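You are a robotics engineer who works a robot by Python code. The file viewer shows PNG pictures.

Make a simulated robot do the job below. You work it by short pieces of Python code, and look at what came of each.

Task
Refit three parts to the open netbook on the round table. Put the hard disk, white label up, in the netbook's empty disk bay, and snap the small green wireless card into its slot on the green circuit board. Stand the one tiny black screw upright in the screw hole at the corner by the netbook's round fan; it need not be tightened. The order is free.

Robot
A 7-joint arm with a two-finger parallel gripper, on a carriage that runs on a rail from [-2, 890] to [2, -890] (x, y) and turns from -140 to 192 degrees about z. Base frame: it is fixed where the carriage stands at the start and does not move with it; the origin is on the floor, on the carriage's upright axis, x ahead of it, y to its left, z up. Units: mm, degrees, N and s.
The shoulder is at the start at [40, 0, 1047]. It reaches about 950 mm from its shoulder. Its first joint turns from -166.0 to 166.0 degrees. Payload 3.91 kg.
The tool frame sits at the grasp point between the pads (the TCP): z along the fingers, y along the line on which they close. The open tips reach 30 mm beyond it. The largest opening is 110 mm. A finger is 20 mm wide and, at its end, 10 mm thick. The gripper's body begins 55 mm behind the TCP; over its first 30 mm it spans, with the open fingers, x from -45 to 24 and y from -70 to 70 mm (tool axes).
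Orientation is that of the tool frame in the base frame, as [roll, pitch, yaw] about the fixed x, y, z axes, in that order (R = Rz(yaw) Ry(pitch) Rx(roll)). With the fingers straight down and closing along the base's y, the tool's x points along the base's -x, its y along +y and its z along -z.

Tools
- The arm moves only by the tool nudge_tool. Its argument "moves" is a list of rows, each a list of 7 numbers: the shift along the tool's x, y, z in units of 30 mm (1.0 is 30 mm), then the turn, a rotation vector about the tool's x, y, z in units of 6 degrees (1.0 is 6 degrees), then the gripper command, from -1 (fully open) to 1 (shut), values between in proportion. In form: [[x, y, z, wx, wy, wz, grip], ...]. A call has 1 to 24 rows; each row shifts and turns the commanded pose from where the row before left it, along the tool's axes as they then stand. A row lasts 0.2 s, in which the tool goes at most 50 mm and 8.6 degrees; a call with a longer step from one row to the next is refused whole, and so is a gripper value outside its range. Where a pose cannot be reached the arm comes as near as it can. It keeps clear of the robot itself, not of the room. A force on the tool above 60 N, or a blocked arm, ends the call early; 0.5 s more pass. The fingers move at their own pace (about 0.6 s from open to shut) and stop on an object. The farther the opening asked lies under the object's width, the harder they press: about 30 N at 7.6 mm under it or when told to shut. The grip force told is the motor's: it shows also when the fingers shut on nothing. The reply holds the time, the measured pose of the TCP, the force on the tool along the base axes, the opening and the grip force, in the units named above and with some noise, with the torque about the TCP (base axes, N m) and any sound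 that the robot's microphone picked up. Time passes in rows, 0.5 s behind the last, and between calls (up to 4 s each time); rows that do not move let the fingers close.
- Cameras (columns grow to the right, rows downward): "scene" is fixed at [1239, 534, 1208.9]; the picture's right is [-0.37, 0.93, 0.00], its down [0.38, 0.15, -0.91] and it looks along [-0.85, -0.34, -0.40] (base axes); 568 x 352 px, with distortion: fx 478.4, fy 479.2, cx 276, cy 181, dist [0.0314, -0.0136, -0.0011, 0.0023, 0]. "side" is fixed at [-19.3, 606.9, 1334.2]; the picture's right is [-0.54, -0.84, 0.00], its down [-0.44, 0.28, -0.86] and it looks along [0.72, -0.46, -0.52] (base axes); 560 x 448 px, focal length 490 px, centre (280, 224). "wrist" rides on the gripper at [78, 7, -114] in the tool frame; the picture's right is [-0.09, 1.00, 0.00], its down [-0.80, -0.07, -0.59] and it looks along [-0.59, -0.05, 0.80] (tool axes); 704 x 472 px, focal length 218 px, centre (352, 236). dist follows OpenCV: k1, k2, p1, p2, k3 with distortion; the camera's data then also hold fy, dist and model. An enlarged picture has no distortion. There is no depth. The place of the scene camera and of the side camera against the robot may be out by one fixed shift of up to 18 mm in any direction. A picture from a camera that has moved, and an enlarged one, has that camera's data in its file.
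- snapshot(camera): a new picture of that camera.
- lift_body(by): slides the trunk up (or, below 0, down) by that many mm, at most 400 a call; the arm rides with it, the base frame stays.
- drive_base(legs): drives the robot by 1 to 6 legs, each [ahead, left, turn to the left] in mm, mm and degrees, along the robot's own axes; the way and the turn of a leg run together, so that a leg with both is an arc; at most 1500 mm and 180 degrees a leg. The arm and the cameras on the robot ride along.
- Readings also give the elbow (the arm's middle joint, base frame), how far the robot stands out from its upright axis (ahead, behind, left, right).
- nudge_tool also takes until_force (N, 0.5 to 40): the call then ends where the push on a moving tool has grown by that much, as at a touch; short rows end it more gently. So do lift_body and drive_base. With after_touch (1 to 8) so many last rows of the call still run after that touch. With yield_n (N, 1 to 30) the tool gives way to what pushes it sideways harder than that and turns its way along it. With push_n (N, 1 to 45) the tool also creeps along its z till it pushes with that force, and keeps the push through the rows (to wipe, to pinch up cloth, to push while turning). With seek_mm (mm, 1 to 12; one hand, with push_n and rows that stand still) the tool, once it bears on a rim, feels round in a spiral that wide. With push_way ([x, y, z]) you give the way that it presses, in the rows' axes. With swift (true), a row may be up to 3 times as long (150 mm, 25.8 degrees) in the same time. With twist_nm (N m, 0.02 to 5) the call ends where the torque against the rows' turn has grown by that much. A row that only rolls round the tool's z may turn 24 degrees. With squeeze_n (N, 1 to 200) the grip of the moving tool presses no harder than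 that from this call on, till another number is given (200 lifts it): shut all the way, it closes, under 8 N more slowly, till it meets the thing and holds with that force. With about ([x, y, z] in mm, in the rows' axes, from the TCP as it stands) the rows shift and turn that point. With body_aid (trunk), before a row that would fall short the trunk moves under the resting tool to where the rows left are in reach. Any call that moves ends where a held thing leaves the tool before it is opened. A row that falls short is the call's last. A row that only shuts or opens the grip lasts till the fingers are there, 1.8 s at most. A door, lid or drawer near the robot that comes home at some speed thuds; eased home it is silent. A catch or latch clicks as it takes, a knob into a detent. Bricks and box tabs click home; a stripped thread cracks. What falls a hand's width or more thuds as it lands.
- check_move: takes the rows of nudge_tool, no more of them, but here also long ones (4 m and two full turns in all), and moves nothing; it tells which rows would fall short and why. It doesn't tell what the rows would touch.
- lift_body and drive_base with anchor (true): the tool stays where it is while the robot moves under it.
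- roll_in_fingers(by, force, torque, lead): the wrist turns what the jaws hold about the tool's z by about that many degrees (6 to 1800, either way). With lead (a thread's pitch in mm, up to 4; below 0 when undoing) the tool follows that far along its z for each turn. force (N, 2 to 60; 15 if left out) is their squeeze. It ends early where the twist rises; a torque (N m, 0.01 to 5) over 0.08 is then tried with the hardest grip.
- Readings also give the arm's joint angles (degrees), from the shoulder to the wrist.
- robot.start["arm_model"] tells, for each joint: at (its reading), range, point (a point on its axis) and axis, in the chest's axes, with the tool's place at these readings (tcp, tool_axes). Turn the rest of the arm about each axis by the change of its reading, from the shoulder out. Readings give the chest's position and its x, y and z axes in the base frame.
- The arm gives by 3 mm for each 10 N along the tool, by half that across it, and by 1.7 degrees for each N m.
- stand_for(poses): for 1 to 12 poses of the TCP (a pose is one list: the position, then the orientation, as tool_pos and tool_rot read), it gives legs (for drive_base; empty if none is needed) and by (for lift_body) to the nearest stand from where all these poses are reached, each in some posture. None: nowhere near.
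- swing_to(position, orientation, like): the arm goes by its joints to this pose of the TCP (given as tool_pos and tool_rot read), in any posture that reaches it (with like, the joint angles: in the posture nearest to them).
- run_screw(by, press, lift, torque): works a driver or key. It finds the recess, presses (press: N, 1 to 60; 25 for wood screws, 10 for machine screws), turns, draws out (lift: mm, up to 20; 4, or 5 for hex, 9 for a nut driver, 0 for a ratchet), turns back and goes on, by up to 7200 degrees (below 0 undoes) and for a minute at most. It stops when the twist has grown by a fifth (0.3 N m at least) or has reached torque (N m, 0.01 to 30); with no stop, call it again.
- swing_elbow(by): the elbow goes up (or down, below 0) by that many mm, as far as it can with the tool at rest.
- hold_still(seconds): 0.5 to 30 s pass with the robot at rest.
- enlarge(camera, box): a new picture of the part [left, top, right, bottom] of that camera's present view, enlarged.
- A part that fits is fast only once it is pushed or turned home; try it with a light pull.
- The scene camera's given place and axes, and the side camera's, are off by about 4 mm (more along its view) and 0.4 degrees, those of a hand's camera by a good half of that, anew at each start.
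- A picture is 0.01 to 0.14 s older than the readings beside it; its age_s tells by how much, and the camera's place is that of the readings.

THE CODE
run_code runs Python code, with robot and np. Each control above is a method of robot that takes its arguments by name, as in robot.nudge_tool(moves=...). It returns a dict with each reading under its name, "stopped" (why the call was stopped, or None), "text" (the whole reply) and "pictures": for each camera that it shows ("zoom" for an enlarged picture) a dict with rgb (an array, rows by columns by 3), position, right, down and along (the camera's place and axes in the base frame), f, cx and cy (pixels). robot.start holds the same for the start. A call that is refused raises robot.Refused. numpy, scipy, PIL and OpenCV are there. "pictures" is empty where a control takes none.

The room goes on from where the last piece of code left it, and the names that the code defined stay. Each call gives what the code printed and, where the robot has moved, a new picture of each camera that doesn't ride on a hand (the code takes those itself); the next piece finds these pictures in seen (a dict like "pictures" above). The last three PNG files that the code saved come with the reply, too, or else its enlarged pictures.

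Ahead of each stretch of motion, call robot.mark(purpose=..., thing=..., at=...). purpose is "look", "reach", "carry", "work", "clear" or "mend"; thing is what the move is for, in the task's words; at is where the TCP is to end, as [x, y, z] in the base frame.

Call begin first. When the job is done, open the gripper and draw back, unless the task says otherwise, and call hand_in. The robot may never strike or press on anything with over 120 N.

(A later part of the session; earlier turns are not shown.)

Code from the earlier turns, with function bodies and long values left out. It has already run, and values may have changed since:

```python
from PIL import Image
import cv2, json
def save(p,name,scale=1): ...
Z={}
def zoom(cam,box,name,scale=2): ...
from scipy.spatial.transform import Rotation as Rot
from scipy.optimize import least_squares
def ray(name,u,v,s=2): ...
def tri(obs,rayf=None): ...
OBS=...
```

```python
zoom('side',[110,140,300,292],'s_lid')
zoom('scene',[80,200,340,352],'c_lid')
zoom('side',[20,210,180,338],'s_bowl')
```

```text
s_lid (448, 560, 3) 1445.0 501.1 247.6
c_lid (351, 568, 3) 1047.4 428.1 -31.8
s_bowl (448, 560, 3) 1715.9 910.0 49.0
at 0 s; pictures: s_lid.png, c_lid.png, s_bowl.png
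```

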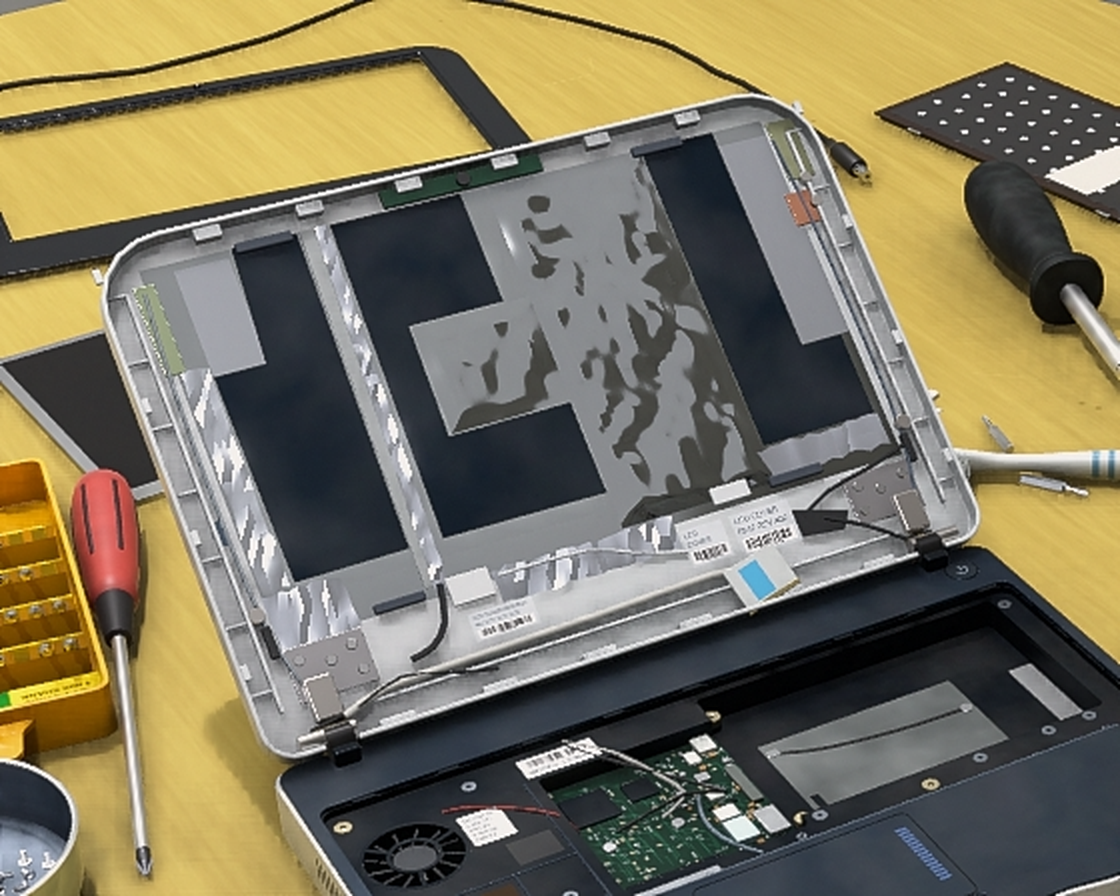

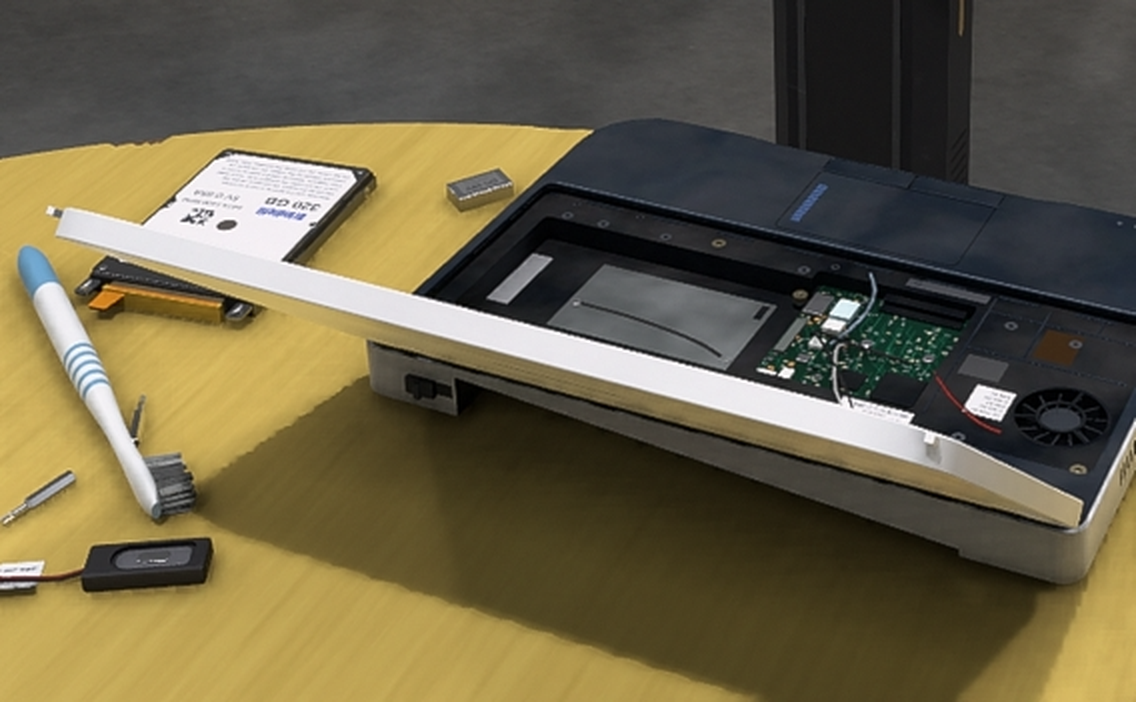

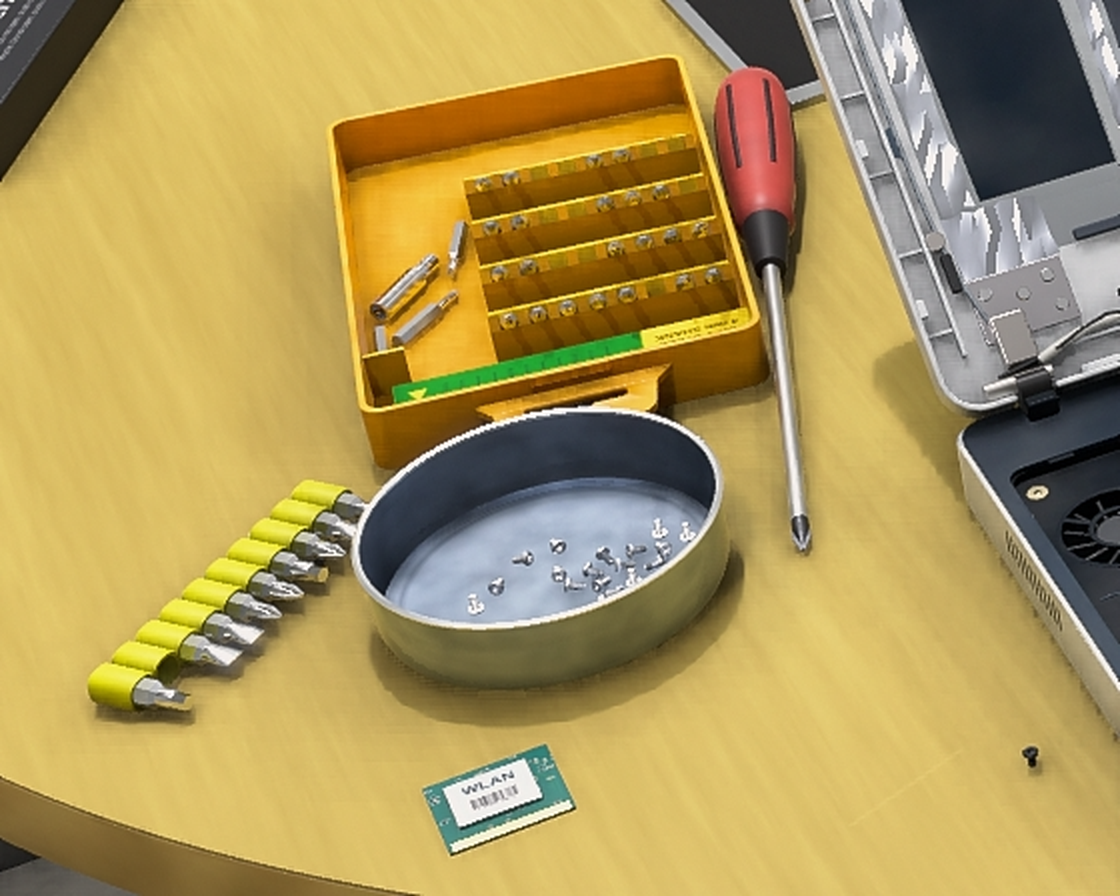

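```python
for i in range(4):
    r=robot.snapshot(camera='wrist');p=r['pictures']['wrist']
    print({k:v for k,v in r.items() if k not in('pictures','text')}); print(p['position'],p['right'],p['along'])
zoom('wrist',[220,170,337,248],'w_fl')
zoom('wrist',[390,170,507,248],'w_fr')
zoom('wrist',[600,180,704,250],'w_card')
```

```text
{'stopped': None, 'taken': ''}
[ 362.3 -137.9 1153. ] [0.09 1.   0.  ] [ 0.59 -0.05 -0.8 ]
{'stopped': None, 'taken': ''}
[ 362.3 -137.9 1153. ] [0.09 1.   0.  ] [ 0.59 -0.05 -0.8 ]
{'stopped': None, 'taken': ''}
[ 362.3 -137.9 1153. ] [0.09 1.   0.  ] [ 0.59 -0.05 -0.8 ]
{'stopped': None, 'taken': ''}
[ 362.3 -137.9 1153. ] [0.09 1.   0.  ] [ 0.59 -0.05 -0.8 ]
w_fl (472, 704, 3) 1310.0 794.3 398.5
w_fr (472, 704, 3) 1310.0 -228.6 398.5
w_card (472, 704, 3) 1468.0 -1669.5 377.6
at 0 s; pictures: w_fl.png, w_fr.png, w_card.png
```

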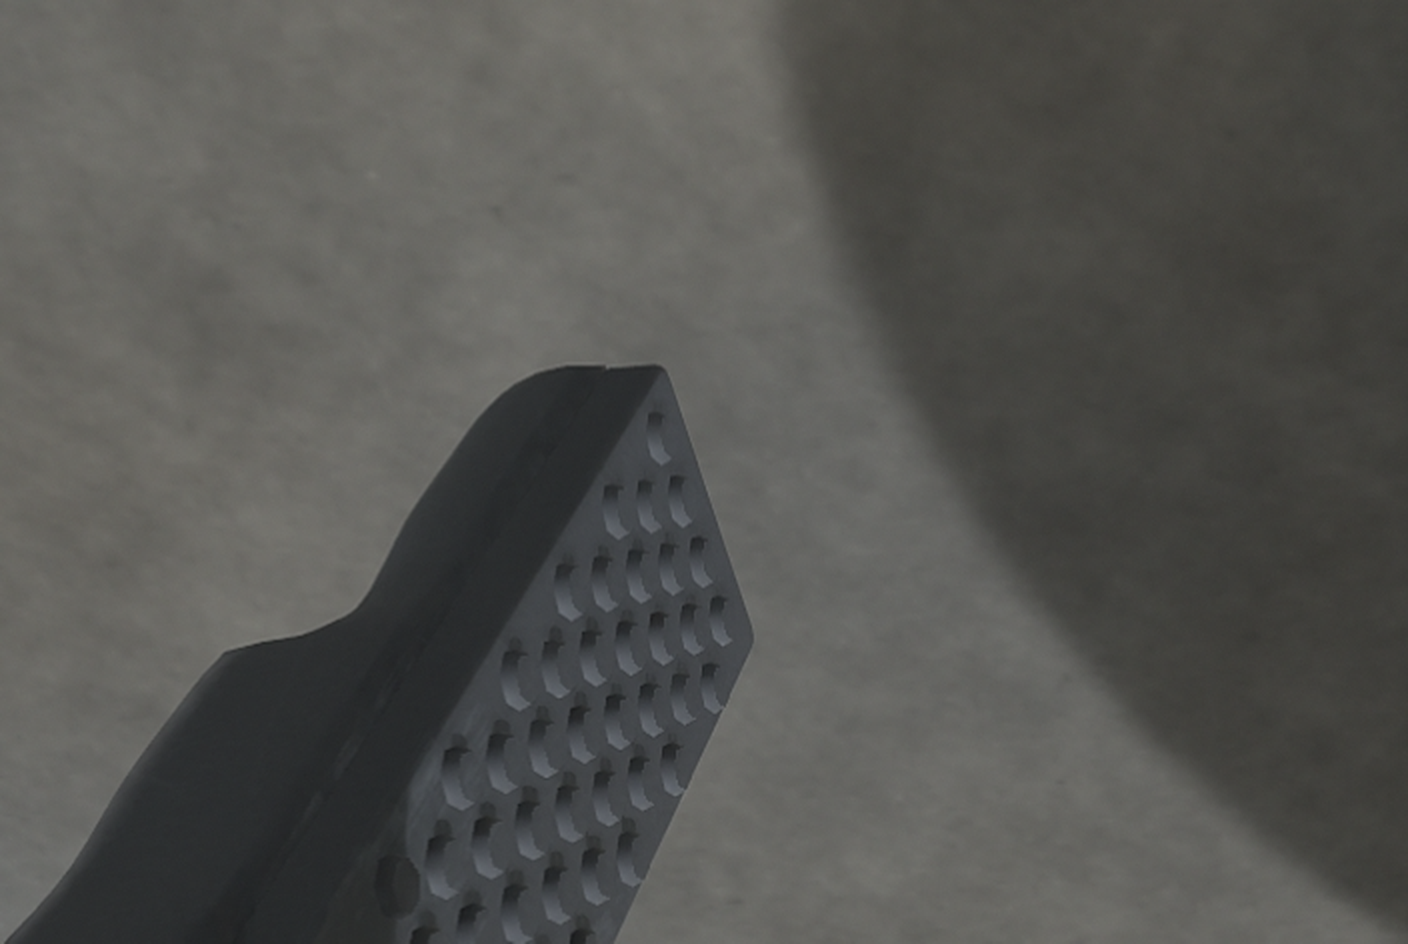

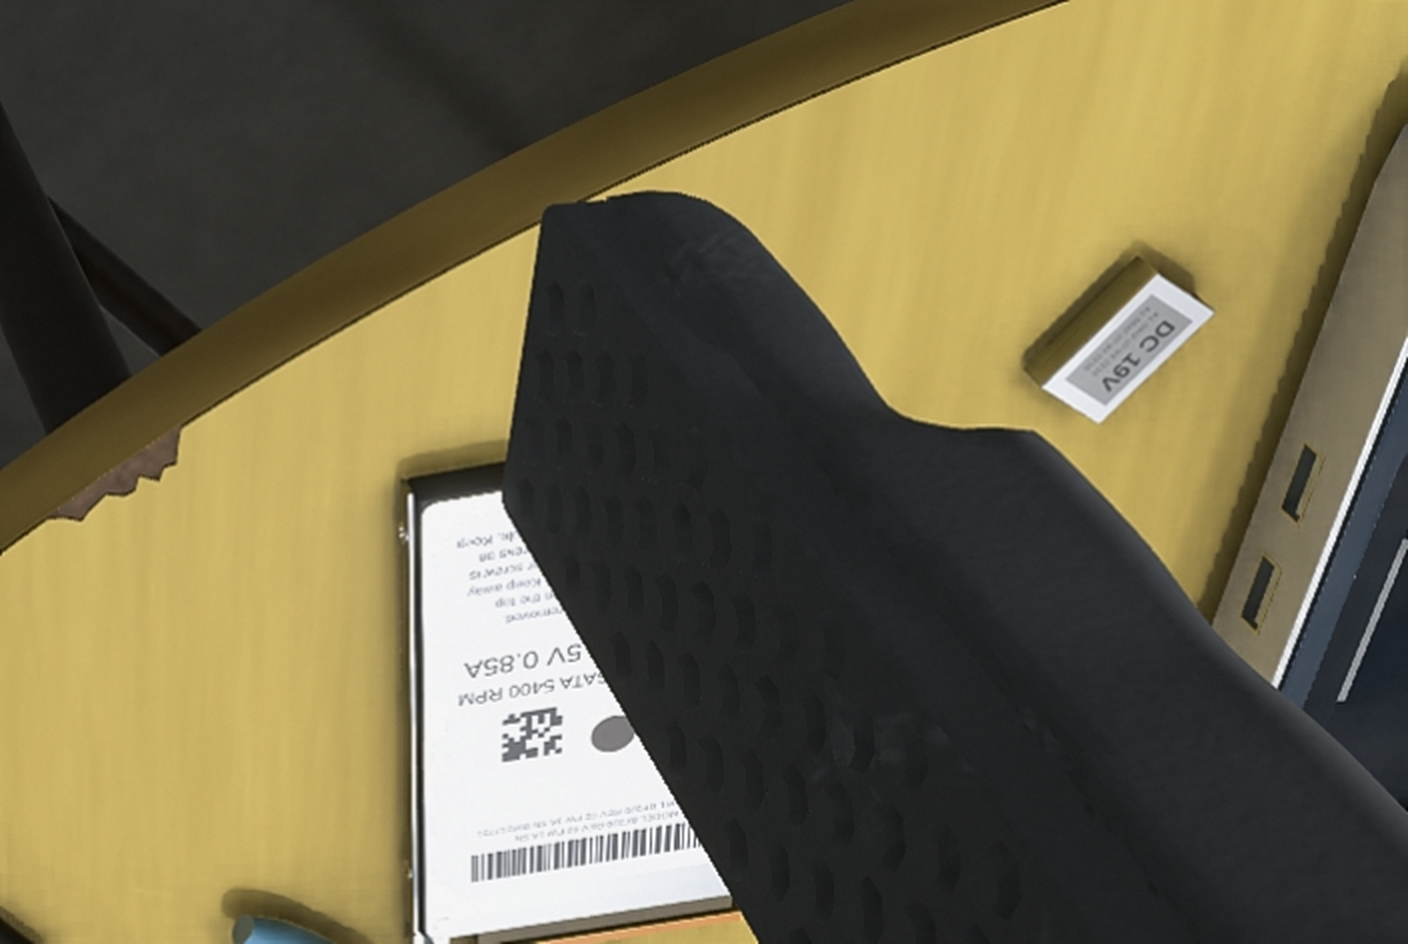

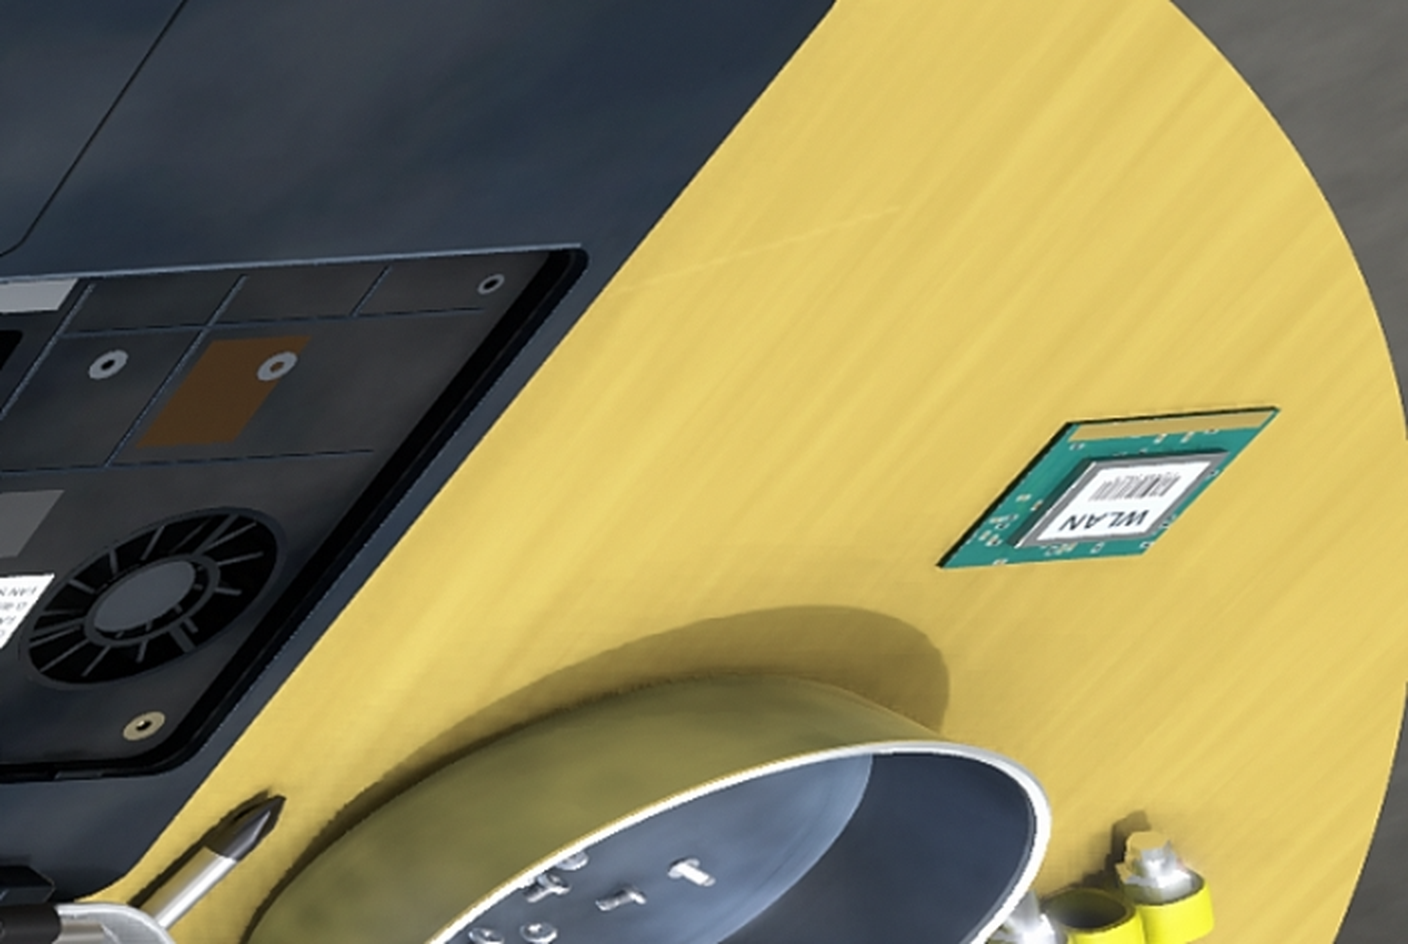

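```python
def camtype(p):
    if np.allclose(p['position'],[1239,534,1208.9],atol=.5): return 'scene'
    if np.allclose(p['position'],[-19.3,606.9,1334.2],atol=.5): return 'side'
    return 'wrist'
def camR(p):
    M=np.array([p['right'],p['down'],p['along']],float).T
    U,_,Vt=np.linalg.svd(M); return U@Vt
def eul(r): return Rot.from_euler('xyz',r,degrees=True).as_matrix()
ST={}  # stances
def add_stance(name,r):
    p=robot.snapshot(camera='wrist')['pictures']['wrist']; Z['W'+name]=p
    ST[name]=dict(pos=np.array(r['tool_pos']),R=eul(r['tool_rot']),cpos=np.array(p['position']),cR=camR(p),w=r['grip_width'])
    s=ST[name]; print('mount',s['R'].T@(s['cpos']-s['pos']),Rot.from_matrix(s['R'].T@s['cR']).as_rotvec(degrees=True))
    return p
add_stance('0',robot.start)
def mount():
    t=np.mean([s['R'].T@(s['cpos']-s['pos']) for s in ST.values()],0)
    R=Rot.from_matrix([s['R'].T@s['cR'] for s in ST.values()]).mean().as_matrix()
    return t,R
def toolpose(st):
    t,R=mount(); s=ST[st]; Rt=s['cR']@R.T
    return s['cpos']-Rt@t,Rt
# tool point obs: (picture, stance, (sx,sy), u,v)
TOBS=[('c_f0','0',(-1,-1),319,605),('c_f0','0',(1,-1),396,586),('c_f0','0',(-1,1),851,654),
('s_f0','0',(-1,-1),715,590),('s_f0','0',(1,-1),837,629),('s_f0','0',(1,1),322,796),
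('w_fl','0',(1,-1),664,365),('w_fl','0',(-1,-1),755,640),('w_fr','0',(1,1),544,206),('w_fr','0',(-1,1),501,497)]
OBS['k1'].append(('w_card',1280,409));OBS['k2'].append(('w_card',1070,425));OBS['k3'].append(('w_card',1146,555))
OBS['k4']=[('s_card',671,290),('w_card',943,568)]
OBS['d_dot'].append(('w_fr',613,733))
OBS['hole'].append(('w_card',143,725));OBS['L'].append(('w_card',490,284))
OBS['screw']=[('c_screw',539,321),('s_screw',567,426)]
OBS['screw_b']=[('c_screw',535,381),('s_screw',575,490)]
OBS['lidL']=[('s_lid',98,275),('c_lid',930,438)]
OBS['lidR']=[('s_lid',797,106),('c_lid',52,210)]
OBS['post1']=[('s_fan',726,393),('c_slot',585,629),('w_nb',756,440)]
OBS['post2']=[('s_fan',873,341),('c_slot',186,532)]
CAL=np.zeros(24); CAL[21:24]=[10,0.4,30]
def campose(name,cal=None):
    cal=CAL if cal is None else cal
    p=Z[name]; 
    if '_R' not in p: p['_R']=camR(p); p['_t']=camtype(p)
    R=p['_R'];c=np.array(p['position'],float);t=p['_t']
    i={'scene':0,'side':6,'wrist':12}[t]
    c=c+R@cal[i:i+3]+(cal[18:21] if t!='wrist' else 0)
    return c,R@Rot.from_rotvec(cal[i+3:i+6],degrees=True).as_matrix()
def proj(name,X,cal=None,s=2,cp=None):
    c,R=cp or campose(name,cal);p=Z[name];q=(np.asarray(X,float)-c)@R
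    return np.stack([q[...,0]/q[...,2]*p['f']+p['cx'],q[...,1]/q[...,2]*p['f']+p['cy']],-1)*s
def cray(name,u,v,s=2):
    c,R=campose(name);p=Z[name];d=R@np.array([(u/s-p['cx'])/p['f'],(v/s-p['cy'])/p['f'],1]);return c,d/np.linalg.norm(d)
def onz(name,u,v,z,s=2):
    c,d=cray(name,u,v,s);return c+d*(z-c[2])/d[2]
PTS={}
DECK=['A','B','C','D','E','F','I','J','K','L']
def BA(verbose=True):
    global CAL
    keys=[k for k in OBS if len(OBS[k])>=2]
    x0=np.concatenate([CAL]+[tri(OBS[k],cray)[0] for k in keys])
    tp={s:toolpose(s) for s in ST}
    names=set(o[0] for k in keys for o in OBS[k])|set(o[0] for o in TOBS)
    def res(x,lab=None):
        cal=x[:24];P=x[24:].reshape(-1,3);out=[]
        cps={n:campose(n,cal) for n in names}
        for k,X in zip(keys,P):
            for n,u,v in OBS[k]:
                e=(proj(n,X,cp=cps[n])-[u,v]);out.append(e/1.5)
                if lab is not None: lab.append((k,n,e))
        for n,st,(sx,sy),u,v in TOBS:
            t,R=tp[st];X=t+R@np.array([sx*cal[21],sy*(ST[st]['w']/2+cal[22]),cal[23]])
            e=(proj(n,X,cp=cps[n])-[u,v]);out.append(e/2.5)
            if lab is not None: lab.append(((sx,sy),n,e))
        sig=np.array([3,3,5,.3,.3,.3]*2+[2,2,3,.2,.2,.2]+[9,9,9]+[.5,.5,.3])
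        out.append((cal-np.r_[np.zeros(21),10,.4,30])/sig)
        dz=np.array([P[keys.index(k)][2] for k in DECK]);out.append((dz-dz.mean())/0.15)
        return np.concatenate(out)
    s=least_squares(res,x0,x_scale='jac');CAL=s.x[:24]
    cov=np.linalg.inv(s.jac.T@s.jac);sd=np.sqrt(np.diag(cov))
    for i,k in enumerate(keys):
        PTS[k]=s.x[24+3*i:27+3*i]
        if verbose: print(k,PTS[k],sd[24+3*i:27+3*i])
    lab=[];res(s.x,lab);print('cost',s.cost,'n',len(lab));print(CAL)
    for l in lab:
        if np.linalg.norm(l[2])>4: print(l)
BA()
```

```text
mount [  78.22    7.76 -112.44] [-27.57 -30.01  91.42]
A [608.51 222.54 769.56] [0.96 1.57 1.15]
B [612.02 201.46 769.56] [0.96 1.48 1.15]
C [612.39 174.54 769.54] [0.95 1.37 1.15]
D [612.04 158.58 769.57] [0.94 1.31 1.15]
E [613.87 260.22 769.59] [1.   1.72 1.16]
F [607.67 270.36 769.56] [0.99 1.76 1.16]
G [622.22 262.14 764.25] [1.07 1.73 1.2 ]
H [686.5  260.39 764.04] [1.27 1.74 1.24]
hole [690.   388.94 769.55] [1.31 2.25 1.21]
I [688.1  347.17 769.61] [1.28 2.09 1.18]
J [622.95 368.54 769.56] [1.1  2.16 1.17]
K [620.39 343.72 769.58] [1.07 2.06 1.17]
L [611.36 390.76 769.57] [1.07 2.25 1.17]
d_dot [655.16  27.96 760.49] [1.04 0.81 1.18]
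d_s1 [599.98  53.51 760.15] [0.87 0.9  1.18]
d_s2 [607.01  -7.84 760.33] [0.88 0.69 1.18]
d_s3 [697.97   2.42 760.23] [1.2  0.77 1.22]
d_e1 [700.81  66.63 756.75] [1.22 0.99 1.24]
d_e2 [708.38   2.62 757.31] [1.24 0.77 1.24]
k1 [657.   552.31 751.88] [1.33 2.91 1.3 ]
k2 [657.07 522.5  751.71] [1.31 2.79 1.29]
k3 [683.71 552.44 751.99] [1.4  2.92 1.31]
k4 [683.65 522.65 751.94] [1.39 2.8  1.3 ]
screw [611.44 423.9  755.6 ] [1.1  2.38 1.24]
screw_b [611.6  423.99 750.96] [1.11 2.39 1.25]
lidL [850.29 394.3  896.95] [1.92 2.34 1.04]
lidR [844.53 132.99 897.21] [1.79 1.35 1.  ]
post1 [642.23 320.36 764.04] [1.12 1.97 1.2 ]
post2 [641.6  296.39 763.96] [1.11 1.87 1.19]
cost 18.16582808860868 n 86
[-1.37  0.33  3.18  0.03 -0.17  0.08 -0.58  0.51 -2.78 -0.15  0.16  0.33 -2.7   0.66  3.96  0.   -0.15  0.14 -8.81 -4.7  -6.12  9.62  0.93 29.97]
at 0 s; pictures: none, as the robot has not moved
```

```python
from PIL import ImageDraw
def Rz(a): return Rot.from_euler('z',a,degrees=True).as_matrix()
def ortho(name,z,org,yaw,ur,vr,res=8,gamma=0.5,out=None,grid=10,img=None):
    # picture: up = +u, left = +v
    us=ur[1]-(np.arange(int((ur[1]-ur[0])*res))+.5)/res; vs=vr[1]-(np.arange(int((vr[1]-vr[0])*res))+.5)/res
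    V,U=np.meshgrid(vs,us);P=np.stack([U,V,0*U],-1)@Rz(yaw).T+[org[0],org[1],z]
    q=proj(name,P,s=1)-.5
    src=np.asarray(Z[name]['rgb'] if img is None else img).astype(np.float32)
    im=cv2.remap(src,q[...,0].astype(np.float32),q[...,1].astype(np.float32),cv2.INTER_CUBIC)
    raw=im.copy()
    im=(np.clip(im/255,0,1)**gamma*255).astype(np.uint8);I=Image.fromarray(im);d=ImageDraw.Draw(I)
    if grid:
      for u in np.arange(np.ceil(ur[0]/grid)*grid,ur[1],grid):
        y=(ur[1]-u)*res;d.text((2,y),'%g'%u,fill=(255,0,0))
        for v in np.arange(np.ceil(vr[0]/grid)*grid,vr[1],grid):
            x=(vr[1]-v)*res;d.line([x-3,y,x+3,y],fill=(255,0,0));d.line([x,y-3,x,y+3],fill=(255,0,0));d.text((x,2),'%g'%v,fill=(255,0,0))
    if out:I.save(out)
    return raw,us,vs
def zavg(cam,box,name,n=4,gamma=0.6,sv=True):
    ims=[]
    for i in range(n):
        p=robot.enlarge(camera=cam,box=box)['pictures']['zoom'];ims.append(np.asarray(p['rgb'],float))
    p=dict(p);p['rgb']=np.mean(ims,0);Z[name]=p
    if sv: show(name,gamma)
    return p
def show(name,gamma=0.6,pts=None,lines=None):
    p=Z[name];im=Image.fromarray(((np.asarray(p['rgb'])/255)**gamma*255).astype(np.uint8));im=im.resize((im.width*2,im.height*2),Image.LANCZOS)
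    d=ImageDraw.Draw(im)
    if pts is not None:
        for X in pts:
            u,v=proj(name,X);d.line([u-6,v,u+6,v],fill=(255,0,0));d.line([u,v-6,u,v+6],fill=(255,0,0))
    if lines is not None:
        for L in lines: d.line([tuple(q) for q in proj(name,np.array(L))],fill=(255,0,255))
    im.save(name+'.png')
zavg('side',[220,232,310,304],'s_bay',sv=False);zavg('scene',[185,235,280,294],'c_bay',sv=False);zavg('wrist',[490,185,607,263],'w_bay',sv=False)
for o in [[('s_bay',635,292),('c_bay',243,411),('w_nb',160,548)],[('s_bay',232,432),('c_bay',731,537),('w_nb',449,533)],[('s_bay',760,271),('c_bay',136,356)],[('s_bay',806,256),('c_bay',80,343)]]:
    print(tri(o,cray))
NO=(PTS['G']+PTS['H'])/2;NY=-1.3
for n in ['s_bay','c_bay','w_bay']:
    ortho(n,769.4,NO,NY,(-60,60),(-125,25),out='o_'+n+'.png')
print(NO)
```

```text
(array([667.17, 179.32, 759.16]), array([0.16, 0.13, 0.13]))
(array([668.35, 254.02, 760.25]), array([0.88, 1.57, 1.88]))
(array([660.91, 159.04, 759.14]), array([0.13, 0.13]))
(array([660.73, 150.11, 758.92]), array([0.06, 0.06]))
[654.36 261.27 764.14]
at 0 s; pictures: o_s_bay.png, o_c_bay.png, o_w_bay.png
```

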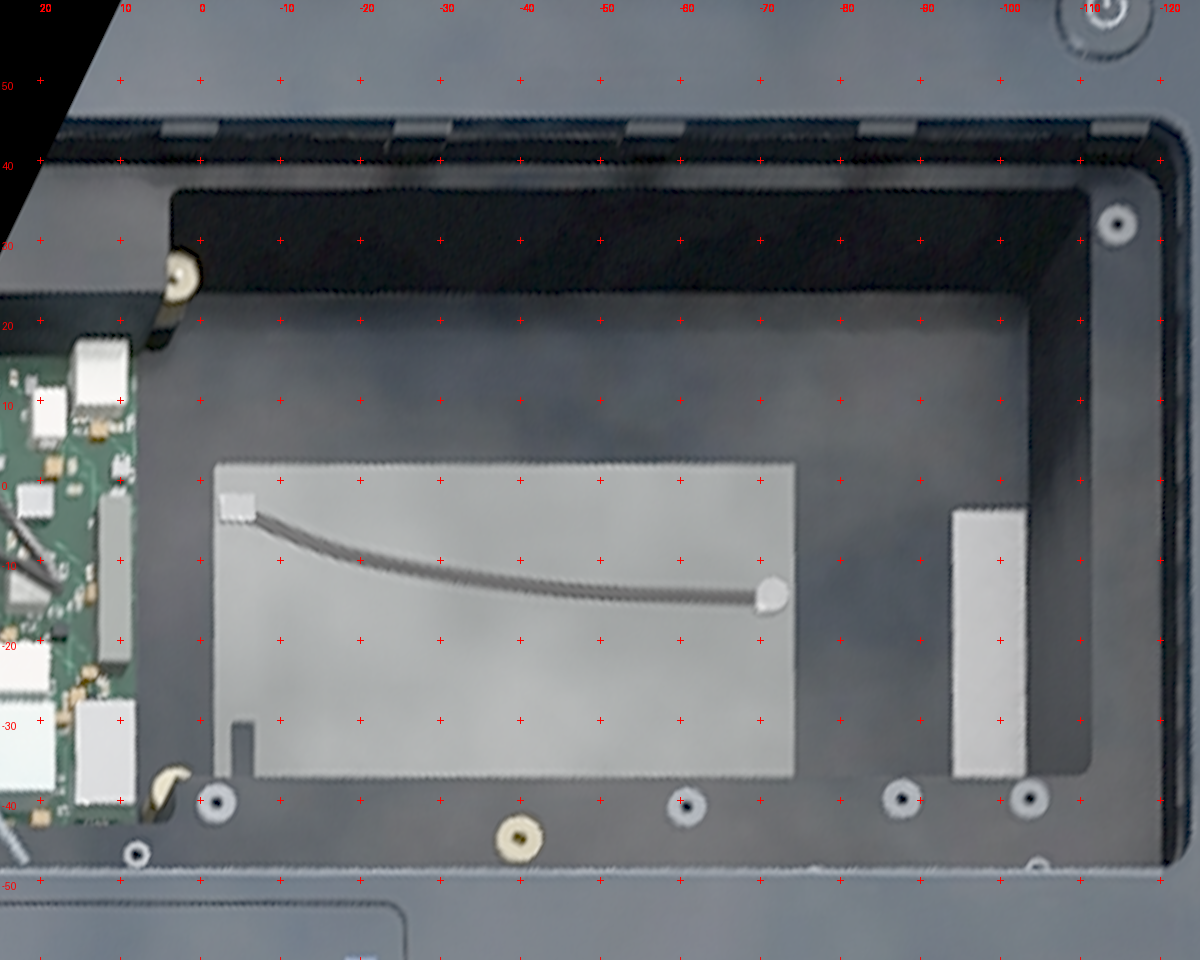

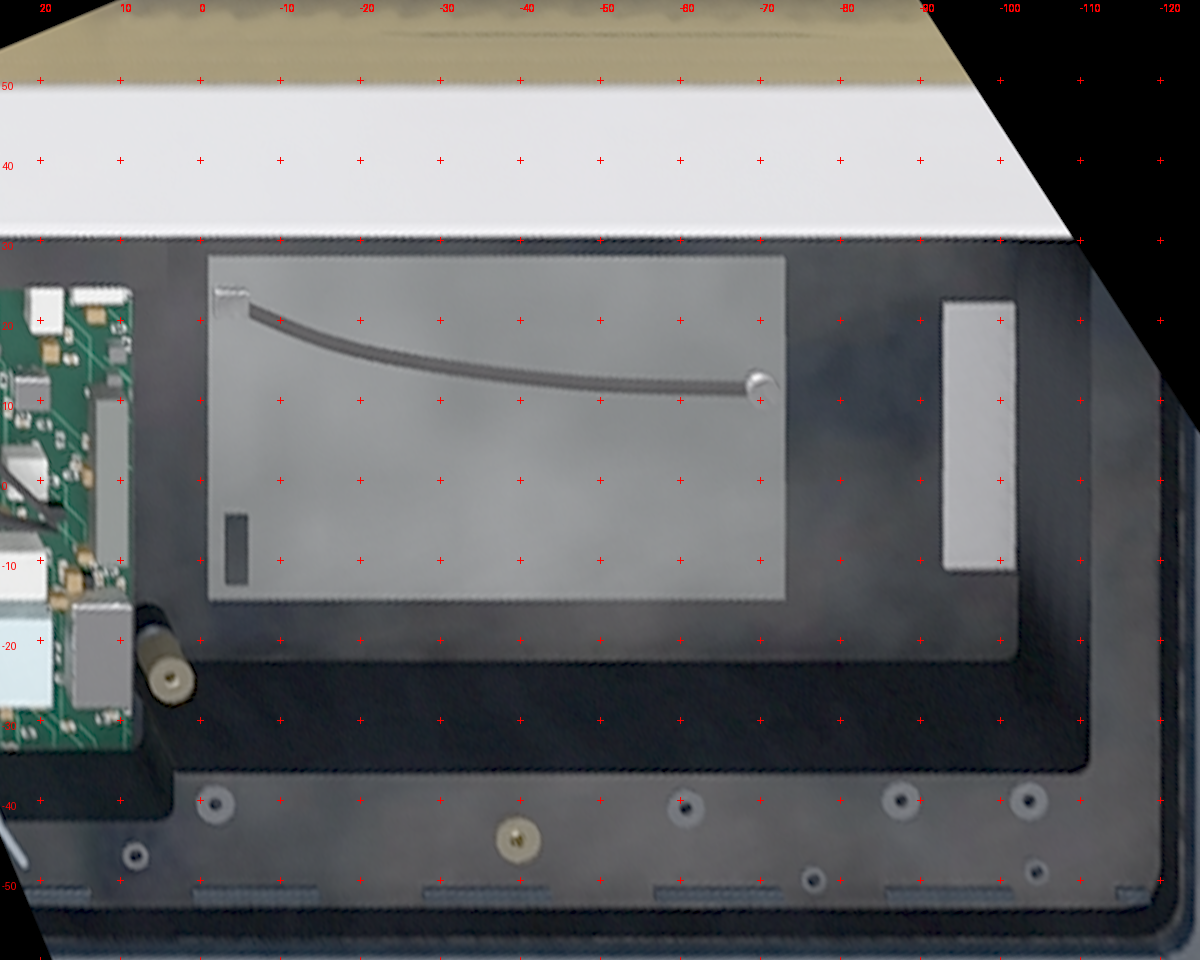

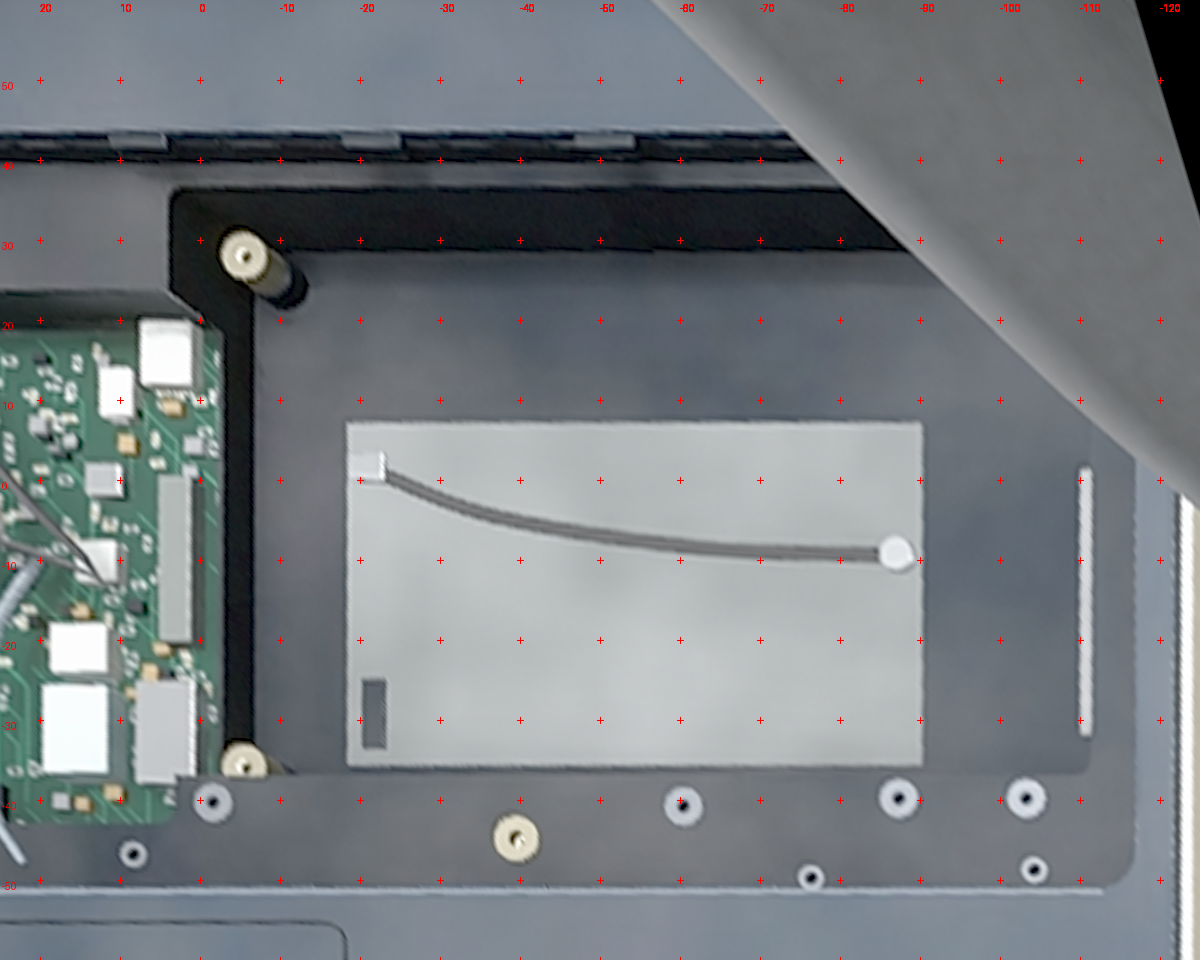

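```python
zavg('side',[290,205,380,277],'s_disk',sv=False);zavg('scene',[95,215,190,274],'c_disk',sv=False)
DO=(PTS['d_e1']+PTS['d_e2'])/2;DY=6.5
for n in ['s_disk','c_disk','w_fr']:
    ortho(n,760.2,DO,DY,(-115,20),(-55,55),res=7,gamma=.7,out='o_'+n+'.png')
print(DO)
```

```text
[704.6   34.63 757.03]
at 0 s; pictures: o_s_disk.png, o_c_disk.png, o_w_fr.png
```

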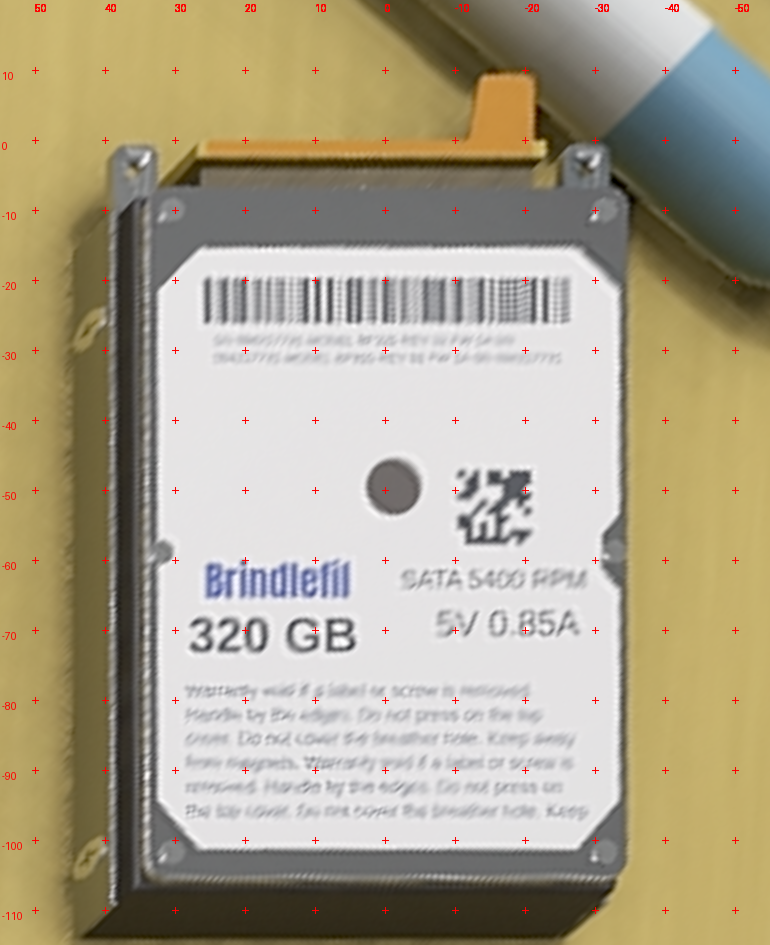

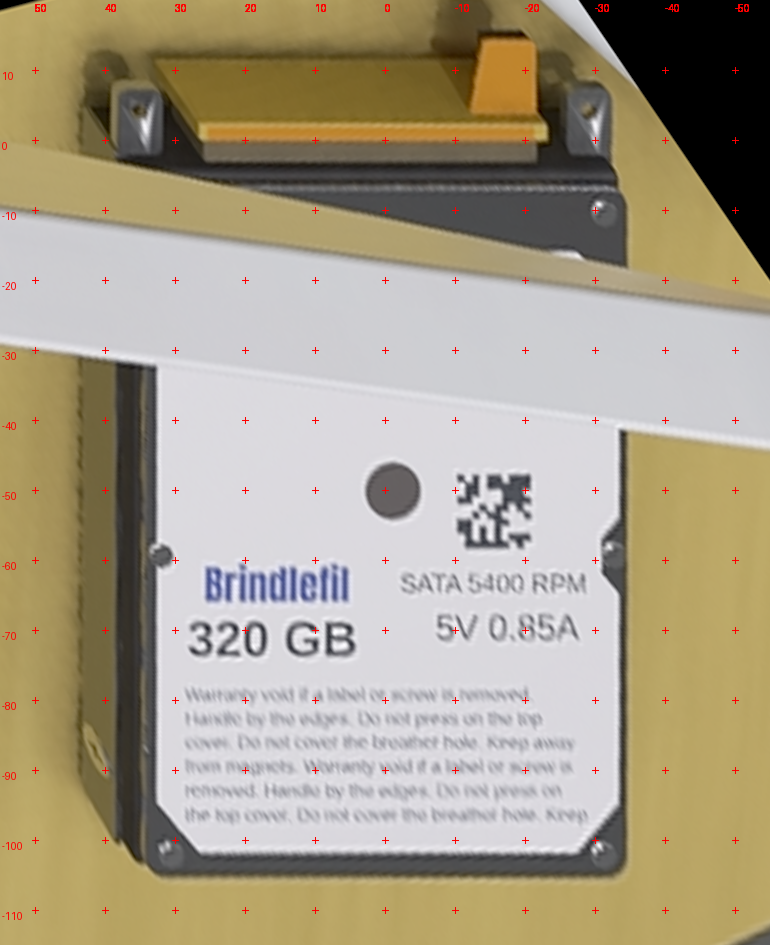

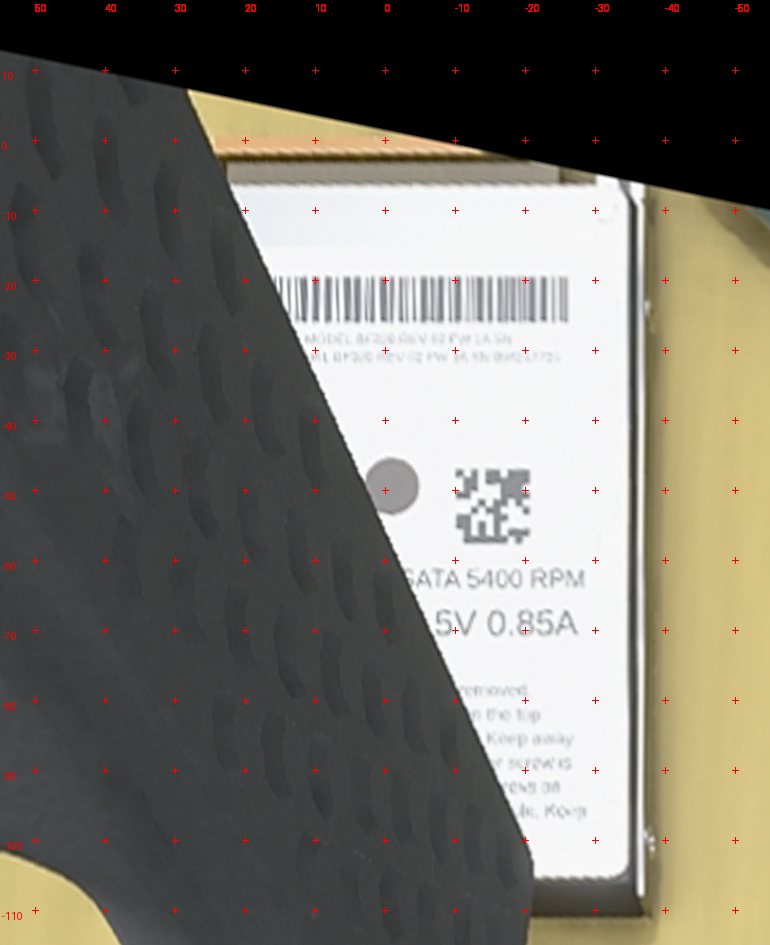

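```python
RD=np.diag([-1.,1,-1])
def Rdown(yaw): return Rz(yaw)@RD
def rpy(R): return [float(a) for a in Rot.from_matrix(R).as_euler('xyz',degrees=True)]
poses=[[670,30,786]+rpy(Rdown(6.5)),[654,230,804]+rpy(Rdown(88.7)),[670,537,781]+rpy(Rdown(0)),[630,310,795]+rpy(Rdown(-1.3)),[611,424,783]+rpy(Rdown(0)),[690,389,803]+rpy(Rdown(0))]
print(robot.stand_for(poses=poses))
zavg('scene',[262,250,322,287],'c_brd',sv=False);zavg('side',[192,256,248,301],'s_brd',sv=False);zavg('side',[160,266,210,306],'s_hole',sv=False)
ortho('c_brd',764,NO,NY,(-55,25),(0,90),res=12,out='o1.png')
ortho('c_brd',769.4,NO,NY,(-55,25),(0,90),res=12,out='o2.png')
ortho('s_fan',769.4,NO,NY,(-60,60),(0,150),res=8,out='o3.png')
for k in ['post1','post2','hole','screw']: print(k,Rz(-NY)@(PTS[k]-NO))
```

```text
{'stopped': None, 'text': 'legs: [[-0.6, 301.9, 0.0]]\nby: 0.0', 'legs': [[-0.6, 301.9, 0.0]], 'by': 0.0, 'pictures': {}}
post1 [-13.46  58.8   -0.1 ]
post2 [-13.55  34.82  -0.19]
hole [ 32.73 128.45   5.41]
screw [-46.6  161.62  -8.54]
at 0 s; pictures: scene, side, o1.png, o2.png, o3.png
```

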